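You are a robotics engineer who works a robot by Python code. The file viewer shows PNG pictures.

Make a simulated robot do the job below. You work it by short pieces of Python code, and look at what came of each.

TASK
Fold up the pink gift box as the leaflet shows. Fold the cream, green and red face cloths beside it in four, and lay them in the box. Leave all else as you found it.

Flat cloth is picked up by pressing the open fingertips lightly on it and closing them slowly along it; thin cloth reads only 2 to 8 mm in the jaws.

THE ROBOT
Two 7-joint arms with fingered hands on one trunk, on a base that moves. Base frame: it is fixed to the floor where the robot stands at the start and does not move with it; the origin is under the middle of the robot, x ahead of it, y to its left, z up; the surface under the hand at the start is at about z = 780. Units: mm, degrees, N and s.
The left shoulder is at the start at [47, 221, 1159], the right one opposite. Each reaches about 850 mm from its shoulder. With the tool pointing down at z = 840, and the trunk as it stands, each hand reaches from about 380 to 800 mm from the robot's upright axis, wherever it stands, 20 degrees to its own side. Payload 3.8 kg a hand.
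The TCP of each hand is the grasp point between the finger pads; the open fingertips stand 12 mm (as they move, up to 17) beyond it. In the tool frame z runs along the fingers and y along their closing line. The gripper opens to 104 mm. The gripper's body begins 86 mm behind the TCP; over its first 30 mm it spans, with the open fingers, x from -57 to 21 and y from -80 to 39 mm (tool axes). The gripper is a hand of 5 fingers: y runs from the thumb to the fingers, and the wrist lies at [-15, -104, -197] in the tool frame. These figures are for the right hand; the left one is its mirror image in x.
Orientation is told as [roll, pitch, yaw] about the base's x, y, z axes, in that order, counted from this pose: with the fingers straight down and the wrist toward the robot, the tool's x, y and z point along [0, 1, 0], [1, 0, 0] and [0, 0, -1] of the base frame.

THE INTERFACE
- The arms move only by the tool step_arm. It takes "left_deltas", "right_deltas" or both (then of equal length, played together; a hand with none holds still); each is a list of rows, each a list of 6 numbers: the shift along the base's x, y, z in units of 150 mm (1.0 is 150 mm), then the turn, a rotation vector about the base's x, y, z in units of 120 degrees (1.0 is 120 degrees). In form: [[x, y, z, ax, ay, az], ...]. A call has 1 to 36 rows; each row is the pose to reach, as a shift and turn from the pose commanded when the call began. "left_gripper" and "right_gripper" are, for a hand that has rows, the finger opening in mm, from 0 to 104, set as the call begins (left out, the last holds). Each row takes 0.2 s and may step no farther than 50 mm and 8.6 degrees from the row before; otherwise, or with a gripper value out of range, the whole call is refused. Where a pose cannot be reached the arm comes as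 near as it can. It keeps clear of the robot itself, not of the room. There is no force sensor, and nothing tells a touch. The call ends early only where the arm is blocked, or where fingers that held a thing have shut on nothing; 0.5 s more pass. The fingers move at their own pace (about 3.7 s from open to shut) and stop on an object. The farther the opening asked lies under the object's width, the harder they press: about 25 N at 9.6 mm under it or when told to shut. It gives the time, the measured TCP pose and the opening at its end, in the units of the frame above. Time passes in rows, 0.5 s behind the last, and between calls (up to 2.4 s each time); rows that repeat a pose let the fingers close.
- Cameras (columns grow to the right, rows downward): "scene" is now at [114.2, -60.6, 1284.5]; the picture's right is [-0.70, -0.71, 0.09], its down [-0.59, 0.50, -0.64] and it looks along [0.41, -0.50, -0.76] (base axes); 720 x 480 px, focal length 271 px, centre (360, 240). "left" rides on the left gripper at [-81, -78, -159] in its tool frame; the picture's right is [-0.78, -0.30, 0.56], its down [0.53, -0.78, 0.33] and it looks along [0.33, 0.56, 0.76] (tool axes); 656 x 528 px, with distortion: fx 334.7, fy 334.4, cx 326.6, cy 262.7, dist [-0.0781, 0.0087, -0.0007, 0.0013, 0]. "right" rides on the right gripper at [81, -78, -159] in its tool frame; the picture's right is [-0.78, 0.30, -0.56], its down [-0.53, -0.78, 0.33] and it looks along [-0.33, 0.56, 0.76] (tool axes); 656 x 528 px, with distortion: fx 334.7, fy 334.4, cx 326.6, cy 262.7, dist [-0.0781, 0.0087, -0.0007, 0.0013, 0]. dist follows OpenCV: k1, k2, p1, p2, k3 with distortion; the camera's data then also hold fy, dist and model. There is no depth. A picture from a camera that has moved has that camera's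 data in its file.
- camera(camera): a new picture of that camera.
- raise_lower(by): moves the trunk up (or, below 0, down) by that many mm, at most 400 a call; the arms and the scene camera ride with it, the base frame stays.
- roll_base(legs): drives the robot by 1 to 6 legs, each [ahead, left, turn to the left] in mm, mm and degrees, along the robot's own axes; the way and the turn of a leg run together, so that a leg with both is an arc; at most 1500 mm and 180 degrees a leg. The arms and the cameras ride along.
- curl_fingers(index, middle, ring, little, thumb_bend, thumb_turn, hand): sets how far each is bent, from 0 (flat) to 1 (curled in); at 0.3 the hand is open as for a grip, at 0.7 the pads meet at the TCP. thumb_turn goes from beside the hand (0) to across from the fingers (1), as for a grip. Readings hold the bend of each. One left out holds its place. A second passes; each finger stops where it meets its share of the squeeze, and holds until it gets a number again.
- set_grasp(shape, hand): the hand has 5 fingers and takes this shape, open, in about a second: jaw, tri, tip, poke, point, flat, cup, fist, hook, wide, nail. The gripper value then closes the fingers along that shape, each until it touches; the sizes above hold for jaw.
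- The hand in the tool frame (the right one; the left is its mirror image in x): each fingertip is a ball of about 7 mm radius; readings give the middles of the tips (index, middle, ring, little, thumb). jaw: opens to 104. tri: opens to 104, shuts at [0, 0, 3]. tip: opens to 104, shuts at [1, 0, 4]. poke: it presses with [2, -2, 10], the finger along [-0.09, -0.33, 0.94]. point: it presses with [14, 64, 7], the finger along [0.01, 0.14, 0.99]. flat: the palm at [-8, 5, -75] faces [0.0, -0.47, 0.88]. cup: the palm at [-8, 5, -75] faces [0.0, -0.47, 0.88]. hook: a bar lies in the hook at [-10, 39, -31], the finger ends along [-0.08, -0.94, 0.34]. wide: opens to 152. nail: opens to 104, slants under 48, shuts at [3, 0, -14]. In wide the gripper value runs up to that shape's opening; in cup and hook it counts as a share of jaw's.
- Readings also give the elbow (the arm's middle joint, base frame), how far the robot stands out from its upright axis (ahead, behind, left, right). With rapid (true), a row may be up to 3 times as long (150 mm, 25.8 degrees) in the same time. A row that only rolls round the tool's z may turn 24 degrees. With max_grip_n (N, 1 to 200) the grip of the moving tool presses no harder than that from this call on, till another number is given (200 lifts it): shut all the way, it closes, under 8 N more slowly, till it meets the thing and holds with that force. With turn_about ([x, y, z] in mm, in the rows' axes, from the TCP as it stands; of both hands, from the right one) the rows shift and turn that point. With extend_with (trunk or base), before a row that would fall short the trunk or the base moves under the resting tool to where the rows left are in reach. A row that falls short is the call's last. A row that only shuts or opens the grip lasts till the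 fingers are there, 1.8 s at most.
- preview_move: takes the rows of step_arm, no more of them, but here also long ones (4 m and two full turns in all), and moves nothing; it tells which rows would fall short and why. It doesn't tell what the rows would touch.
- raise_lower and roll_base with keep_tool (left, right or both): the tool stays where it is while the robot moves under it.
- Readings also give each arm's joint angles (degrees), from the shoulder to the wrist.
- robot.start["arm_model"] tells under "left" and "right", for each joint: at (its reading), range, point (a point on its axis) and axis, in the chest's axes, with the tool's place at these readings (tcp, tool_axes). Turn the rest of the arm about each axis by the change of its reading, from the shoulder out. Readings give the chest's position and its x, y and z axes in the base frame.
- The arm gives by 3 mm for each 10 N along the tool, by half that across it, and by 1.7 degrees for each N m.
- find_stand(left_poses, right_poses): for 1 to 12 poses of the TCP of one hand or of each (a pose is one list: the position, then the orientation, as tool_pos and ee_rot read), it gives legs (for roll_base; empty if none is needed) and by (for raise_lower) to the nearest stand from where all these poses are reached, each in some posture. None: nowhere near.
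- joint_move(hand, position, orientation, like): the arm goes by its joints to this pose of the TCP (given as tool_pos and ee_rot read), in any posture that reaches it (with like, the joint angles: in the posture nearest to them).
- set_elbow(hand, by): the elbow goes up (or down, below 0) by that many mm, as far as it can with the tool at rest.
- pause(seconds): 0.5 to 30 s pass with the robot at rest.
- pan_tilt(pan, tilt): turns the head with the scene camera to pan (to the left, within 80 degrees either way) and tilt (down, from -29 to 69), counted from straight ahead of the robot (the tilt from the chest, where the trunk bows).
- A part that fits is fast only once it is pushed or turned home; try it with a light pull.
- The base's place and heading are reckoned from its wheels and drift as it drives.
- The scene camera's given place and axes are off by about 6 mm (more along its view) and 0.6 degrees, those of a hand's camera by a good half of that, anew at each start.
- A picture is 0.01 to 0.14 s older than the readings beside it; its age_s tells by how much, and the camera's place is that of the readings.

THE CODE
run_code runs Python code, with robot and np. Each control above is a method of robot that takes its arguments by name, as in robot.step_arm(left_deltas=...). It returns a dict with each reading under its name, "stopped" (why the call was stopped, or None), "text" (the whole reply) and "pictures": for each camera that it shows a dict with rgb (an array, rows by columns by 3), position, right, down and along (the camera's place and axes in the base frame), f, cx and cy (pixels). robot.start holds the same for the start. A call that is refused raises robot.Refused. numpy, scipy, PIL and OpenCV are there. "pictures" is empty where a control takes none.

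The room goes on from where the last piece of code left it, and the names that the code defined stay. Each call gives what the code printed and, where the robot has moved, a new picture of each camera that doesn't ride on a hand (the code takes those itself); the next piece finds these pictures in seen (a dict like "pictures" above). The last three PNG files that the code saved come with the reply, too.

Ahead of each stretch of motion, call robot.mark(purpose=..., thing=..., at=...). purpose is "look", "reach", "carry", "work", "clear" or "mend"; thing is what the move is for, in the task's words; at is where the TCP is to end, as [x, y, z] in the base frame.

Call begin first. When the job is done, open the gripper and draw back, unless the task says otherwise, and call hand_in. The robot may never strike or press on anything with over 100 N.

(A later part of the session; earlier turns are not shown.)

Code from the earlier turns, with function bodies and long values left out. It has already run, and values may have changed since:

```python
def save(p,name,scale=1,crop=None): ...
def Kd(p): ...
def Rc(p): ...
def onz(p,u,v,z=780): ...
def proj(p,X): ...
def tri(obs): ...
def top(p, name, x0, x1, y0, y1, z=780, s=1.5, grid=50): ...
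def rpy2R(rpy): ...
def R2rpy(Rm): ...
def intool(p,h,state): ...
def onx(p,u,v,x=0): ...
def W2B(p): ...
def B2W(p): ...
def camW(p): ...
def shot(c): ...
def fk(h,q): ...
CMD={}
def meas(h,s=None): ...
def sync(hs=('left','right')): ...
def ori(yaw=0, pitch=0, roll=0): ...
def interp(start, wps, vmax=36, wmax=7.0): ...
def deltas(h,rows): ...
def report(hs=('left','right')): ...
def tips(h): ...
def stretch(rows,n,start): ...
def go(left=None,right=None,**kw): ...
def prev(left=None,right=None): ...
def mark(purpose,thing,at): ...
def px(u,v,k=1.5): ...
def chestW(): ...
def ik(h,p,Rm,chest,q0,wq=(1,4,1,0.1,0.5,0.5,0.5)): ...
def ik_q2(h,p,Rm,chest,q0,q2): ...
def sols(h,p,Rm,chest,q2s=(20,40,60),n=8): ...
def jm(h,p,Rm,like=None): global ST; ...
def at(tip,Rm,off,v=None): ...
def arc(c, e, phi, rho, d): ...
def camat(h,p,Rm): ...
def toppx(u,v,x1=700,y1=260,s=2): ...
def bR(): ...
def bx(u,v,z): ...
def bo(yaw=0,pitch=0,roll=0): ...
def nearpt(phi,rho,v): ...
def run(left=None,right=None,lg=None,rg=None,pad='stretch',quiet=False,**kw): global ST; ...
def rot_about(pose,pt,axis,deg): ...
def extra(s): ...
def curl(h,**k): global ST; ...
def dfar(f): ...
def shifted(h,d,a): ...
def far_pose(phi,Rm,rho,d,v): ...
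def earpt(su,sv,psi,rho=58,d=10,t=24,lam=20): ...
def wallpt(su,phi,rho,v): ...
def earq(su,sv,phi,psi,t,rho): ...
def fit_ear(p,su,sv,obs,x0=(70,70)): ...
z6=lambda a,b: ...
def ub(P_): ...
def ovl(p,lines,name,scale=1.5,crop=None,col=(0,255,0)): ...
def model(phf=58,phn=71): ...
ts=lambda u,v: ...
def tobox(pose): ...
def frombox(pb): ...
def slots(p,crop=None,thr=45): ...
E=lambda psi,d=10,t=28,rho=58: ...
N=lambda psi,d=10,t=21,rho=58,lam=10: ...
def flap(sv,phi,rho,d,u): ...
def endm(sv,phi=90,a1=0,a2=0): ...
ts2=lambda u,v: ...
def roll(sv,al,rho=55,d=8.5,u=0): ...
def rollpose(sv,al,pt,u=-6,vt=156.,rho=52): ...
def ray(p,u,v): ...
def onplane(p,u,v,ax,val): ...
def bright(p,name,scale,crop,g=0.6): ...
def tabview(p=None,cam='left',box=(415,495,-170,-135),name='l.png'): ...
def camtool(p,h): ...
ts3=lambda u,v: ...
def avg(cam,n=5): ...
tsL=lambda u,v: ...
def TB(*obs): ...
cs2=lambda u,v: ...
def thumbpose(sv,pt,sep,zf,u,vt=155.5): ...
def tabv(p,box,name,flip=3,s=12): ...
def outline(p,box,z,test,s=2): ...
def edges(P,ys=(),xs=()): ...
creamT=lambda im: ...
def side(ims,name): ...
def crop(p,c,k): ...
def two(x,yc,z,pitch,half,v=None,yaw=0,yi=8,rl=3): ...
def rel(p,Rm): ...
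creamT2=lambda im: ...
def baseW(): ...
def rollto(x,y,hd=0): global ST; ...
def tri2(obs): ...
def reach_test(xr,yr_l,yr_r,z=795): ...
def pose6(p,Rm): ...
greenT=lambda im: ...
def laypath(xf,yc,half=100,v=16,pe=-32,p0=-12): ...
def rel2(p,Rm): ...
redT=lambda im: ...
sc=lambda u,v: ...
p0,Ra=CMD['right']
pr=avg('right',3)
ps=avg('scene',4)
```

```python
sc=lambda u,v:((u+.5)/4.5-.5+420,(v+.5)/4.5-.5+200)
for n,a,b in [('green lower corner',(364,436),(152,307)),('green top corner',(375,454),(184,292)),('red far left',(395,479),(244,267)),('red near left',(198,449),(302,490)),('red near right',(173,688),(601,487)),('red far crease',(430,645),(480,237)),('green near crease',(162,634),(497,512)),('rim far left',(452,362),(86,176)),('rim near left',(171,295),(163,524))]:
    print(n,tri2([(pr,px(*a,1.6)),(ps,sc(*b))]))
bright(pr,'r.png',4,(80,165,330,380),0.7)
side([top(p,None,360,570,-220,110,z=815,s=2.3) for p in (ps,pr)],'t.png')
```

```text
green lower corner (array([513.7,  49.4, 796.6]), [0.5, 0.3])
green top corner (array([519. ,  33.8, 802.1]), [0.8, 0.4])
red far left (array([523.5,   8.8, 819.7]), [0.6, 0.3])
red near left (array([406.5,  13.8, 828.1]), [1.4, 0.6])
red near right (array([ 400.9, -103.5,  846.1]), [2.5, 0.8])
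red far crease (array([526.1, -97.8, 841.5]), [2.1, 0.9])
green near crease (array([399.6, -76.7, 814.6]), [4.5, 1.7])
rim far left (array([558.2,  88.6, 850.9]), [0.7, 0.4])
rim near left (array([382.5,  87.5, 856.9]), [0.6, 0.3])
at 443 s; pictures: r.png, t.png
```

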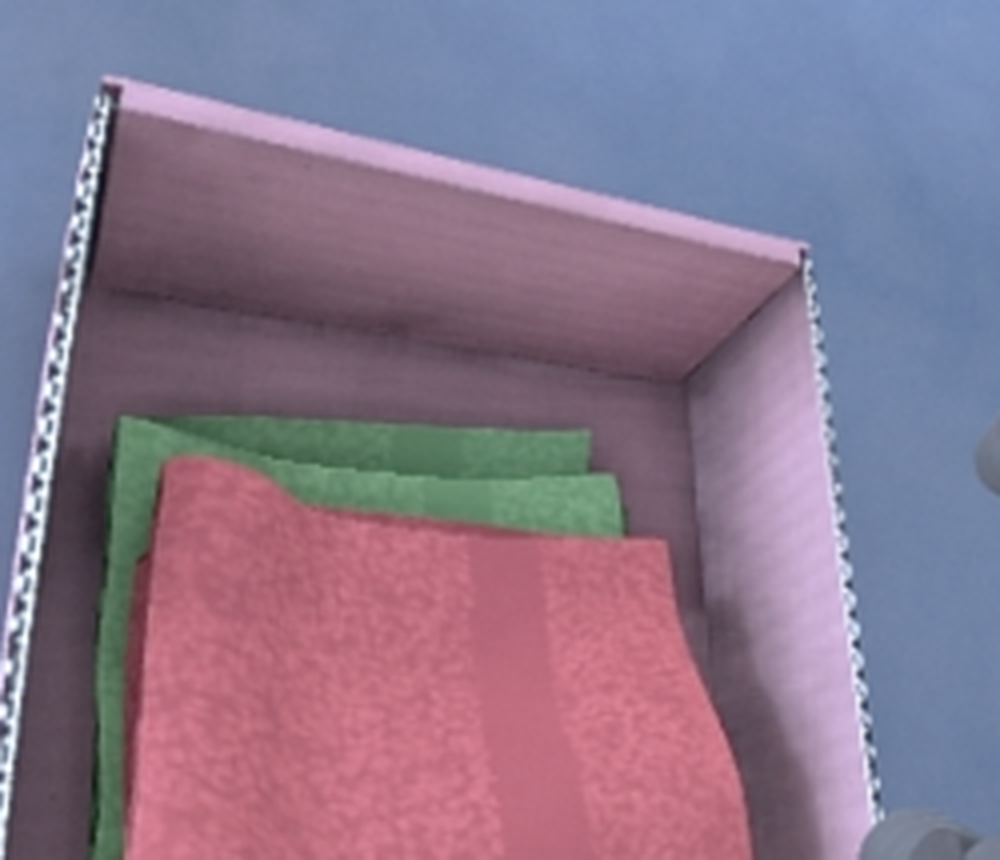

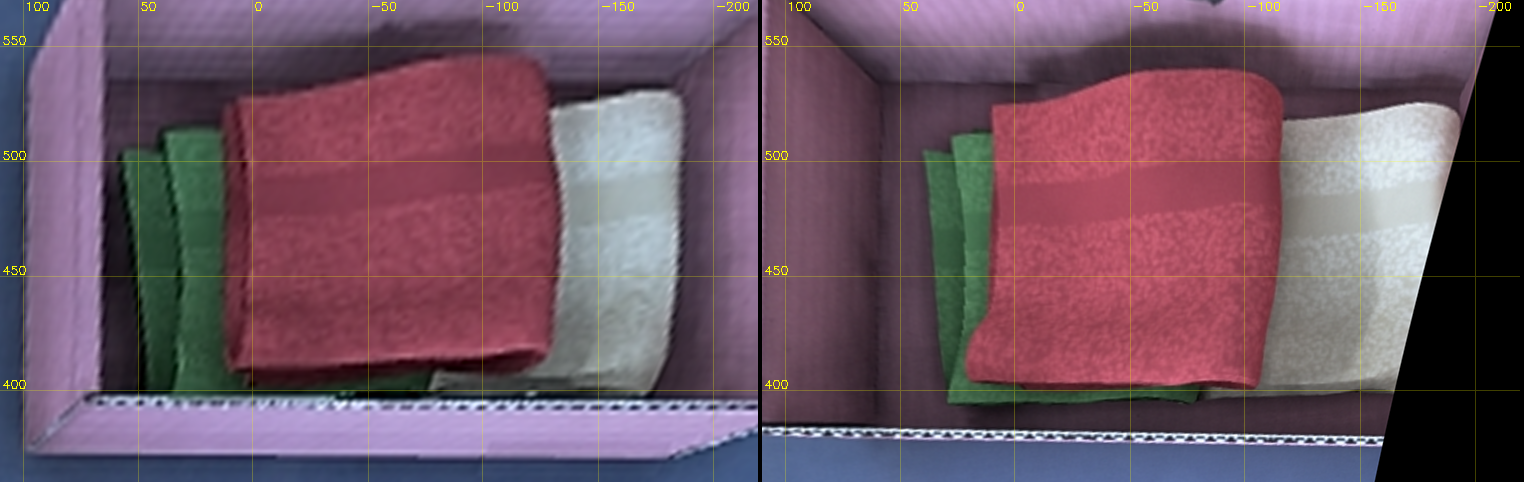

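```python
ST=robot.pause(seconds=3)
pr2=avg('right',3);ps2=avg('scene',4)
print(np.abs(pr2['rgb'].astype(int)-pr['rgb']).max(2)[180:528,60:330].mean(),(np.abs(pr2['rgb'].astype(int)-pr['rgb']).max(2)[180:528,60:330]>30).sum())
save(ps2,'s.png',1.5);bright(pr2,'r.png',1.4,None,0.85);report()
```

```text
10.95126649638144 5842
left W [ 620.8  449.7 1036.7] rpy [ -3.2 -10.1 -18. ] err [ 0.1 -0.1  2. ] rot [-0.  -0.1 -0.1] w 59.4 q [40.4, 57.7, -31.2, 121.4, 52.6, -67.8, 29.5] elb [ 264.2  721.3 1102.8]
right W [489.8 -69.8 976.1] rpy [-0.  -8.1 62. ] err [-0.2  0.2  1.1] rot [ 0.1 -0.  -0. ] w 49.7 q [9.0, 112.7, -31.3, 115.2, 158.3, -39.0, -87.0] elb [ 160.5 -235.1 1323.9]
t 445.7 stopped None
at 446 s; pictures: scene, s.png, r.png
```

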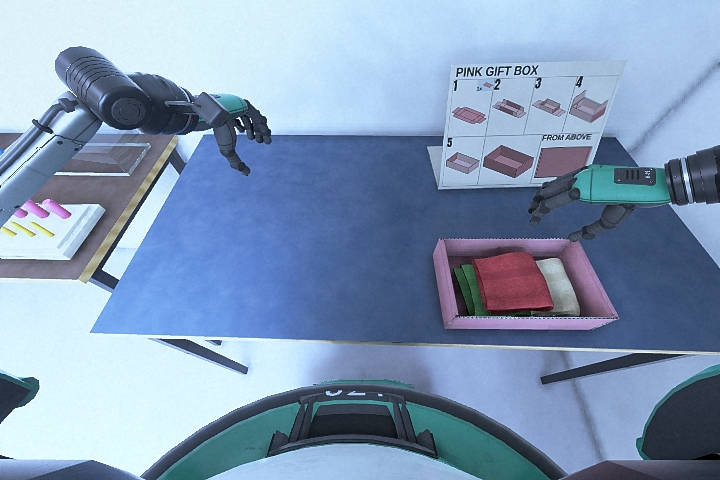

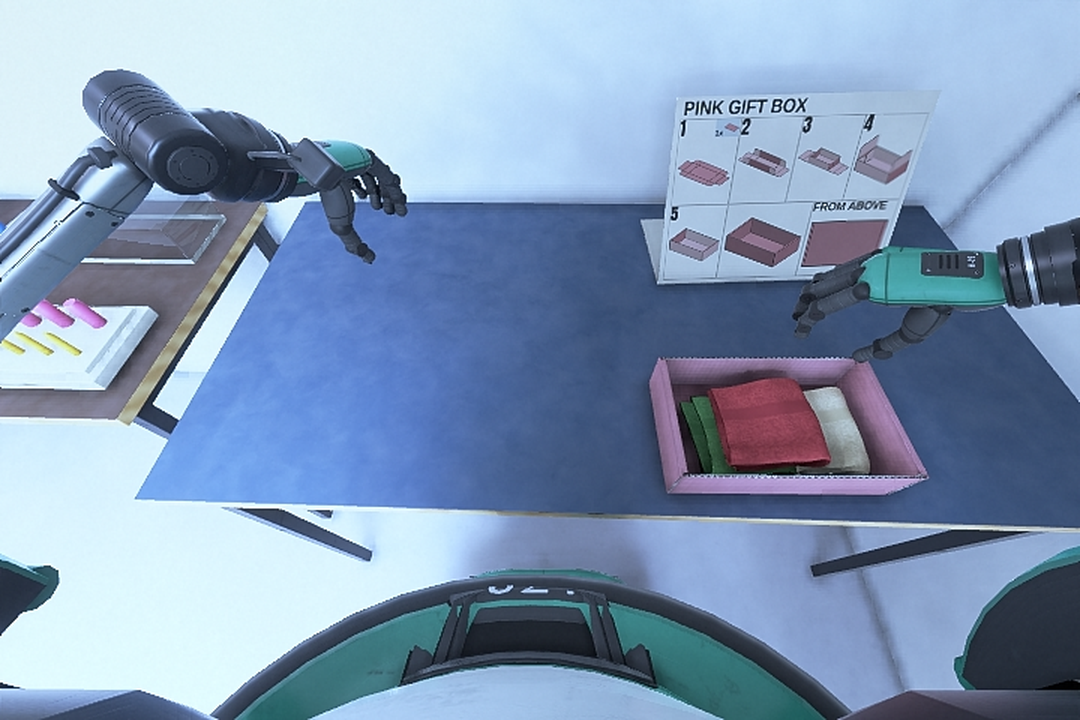

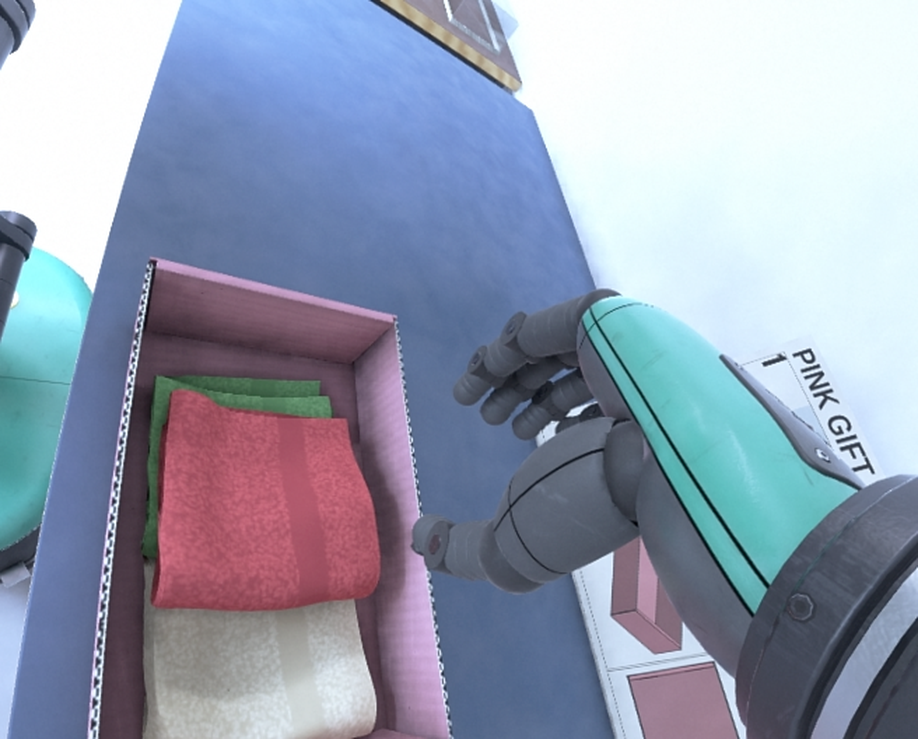

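Request:
hand_in()

```text
Handed in.
```

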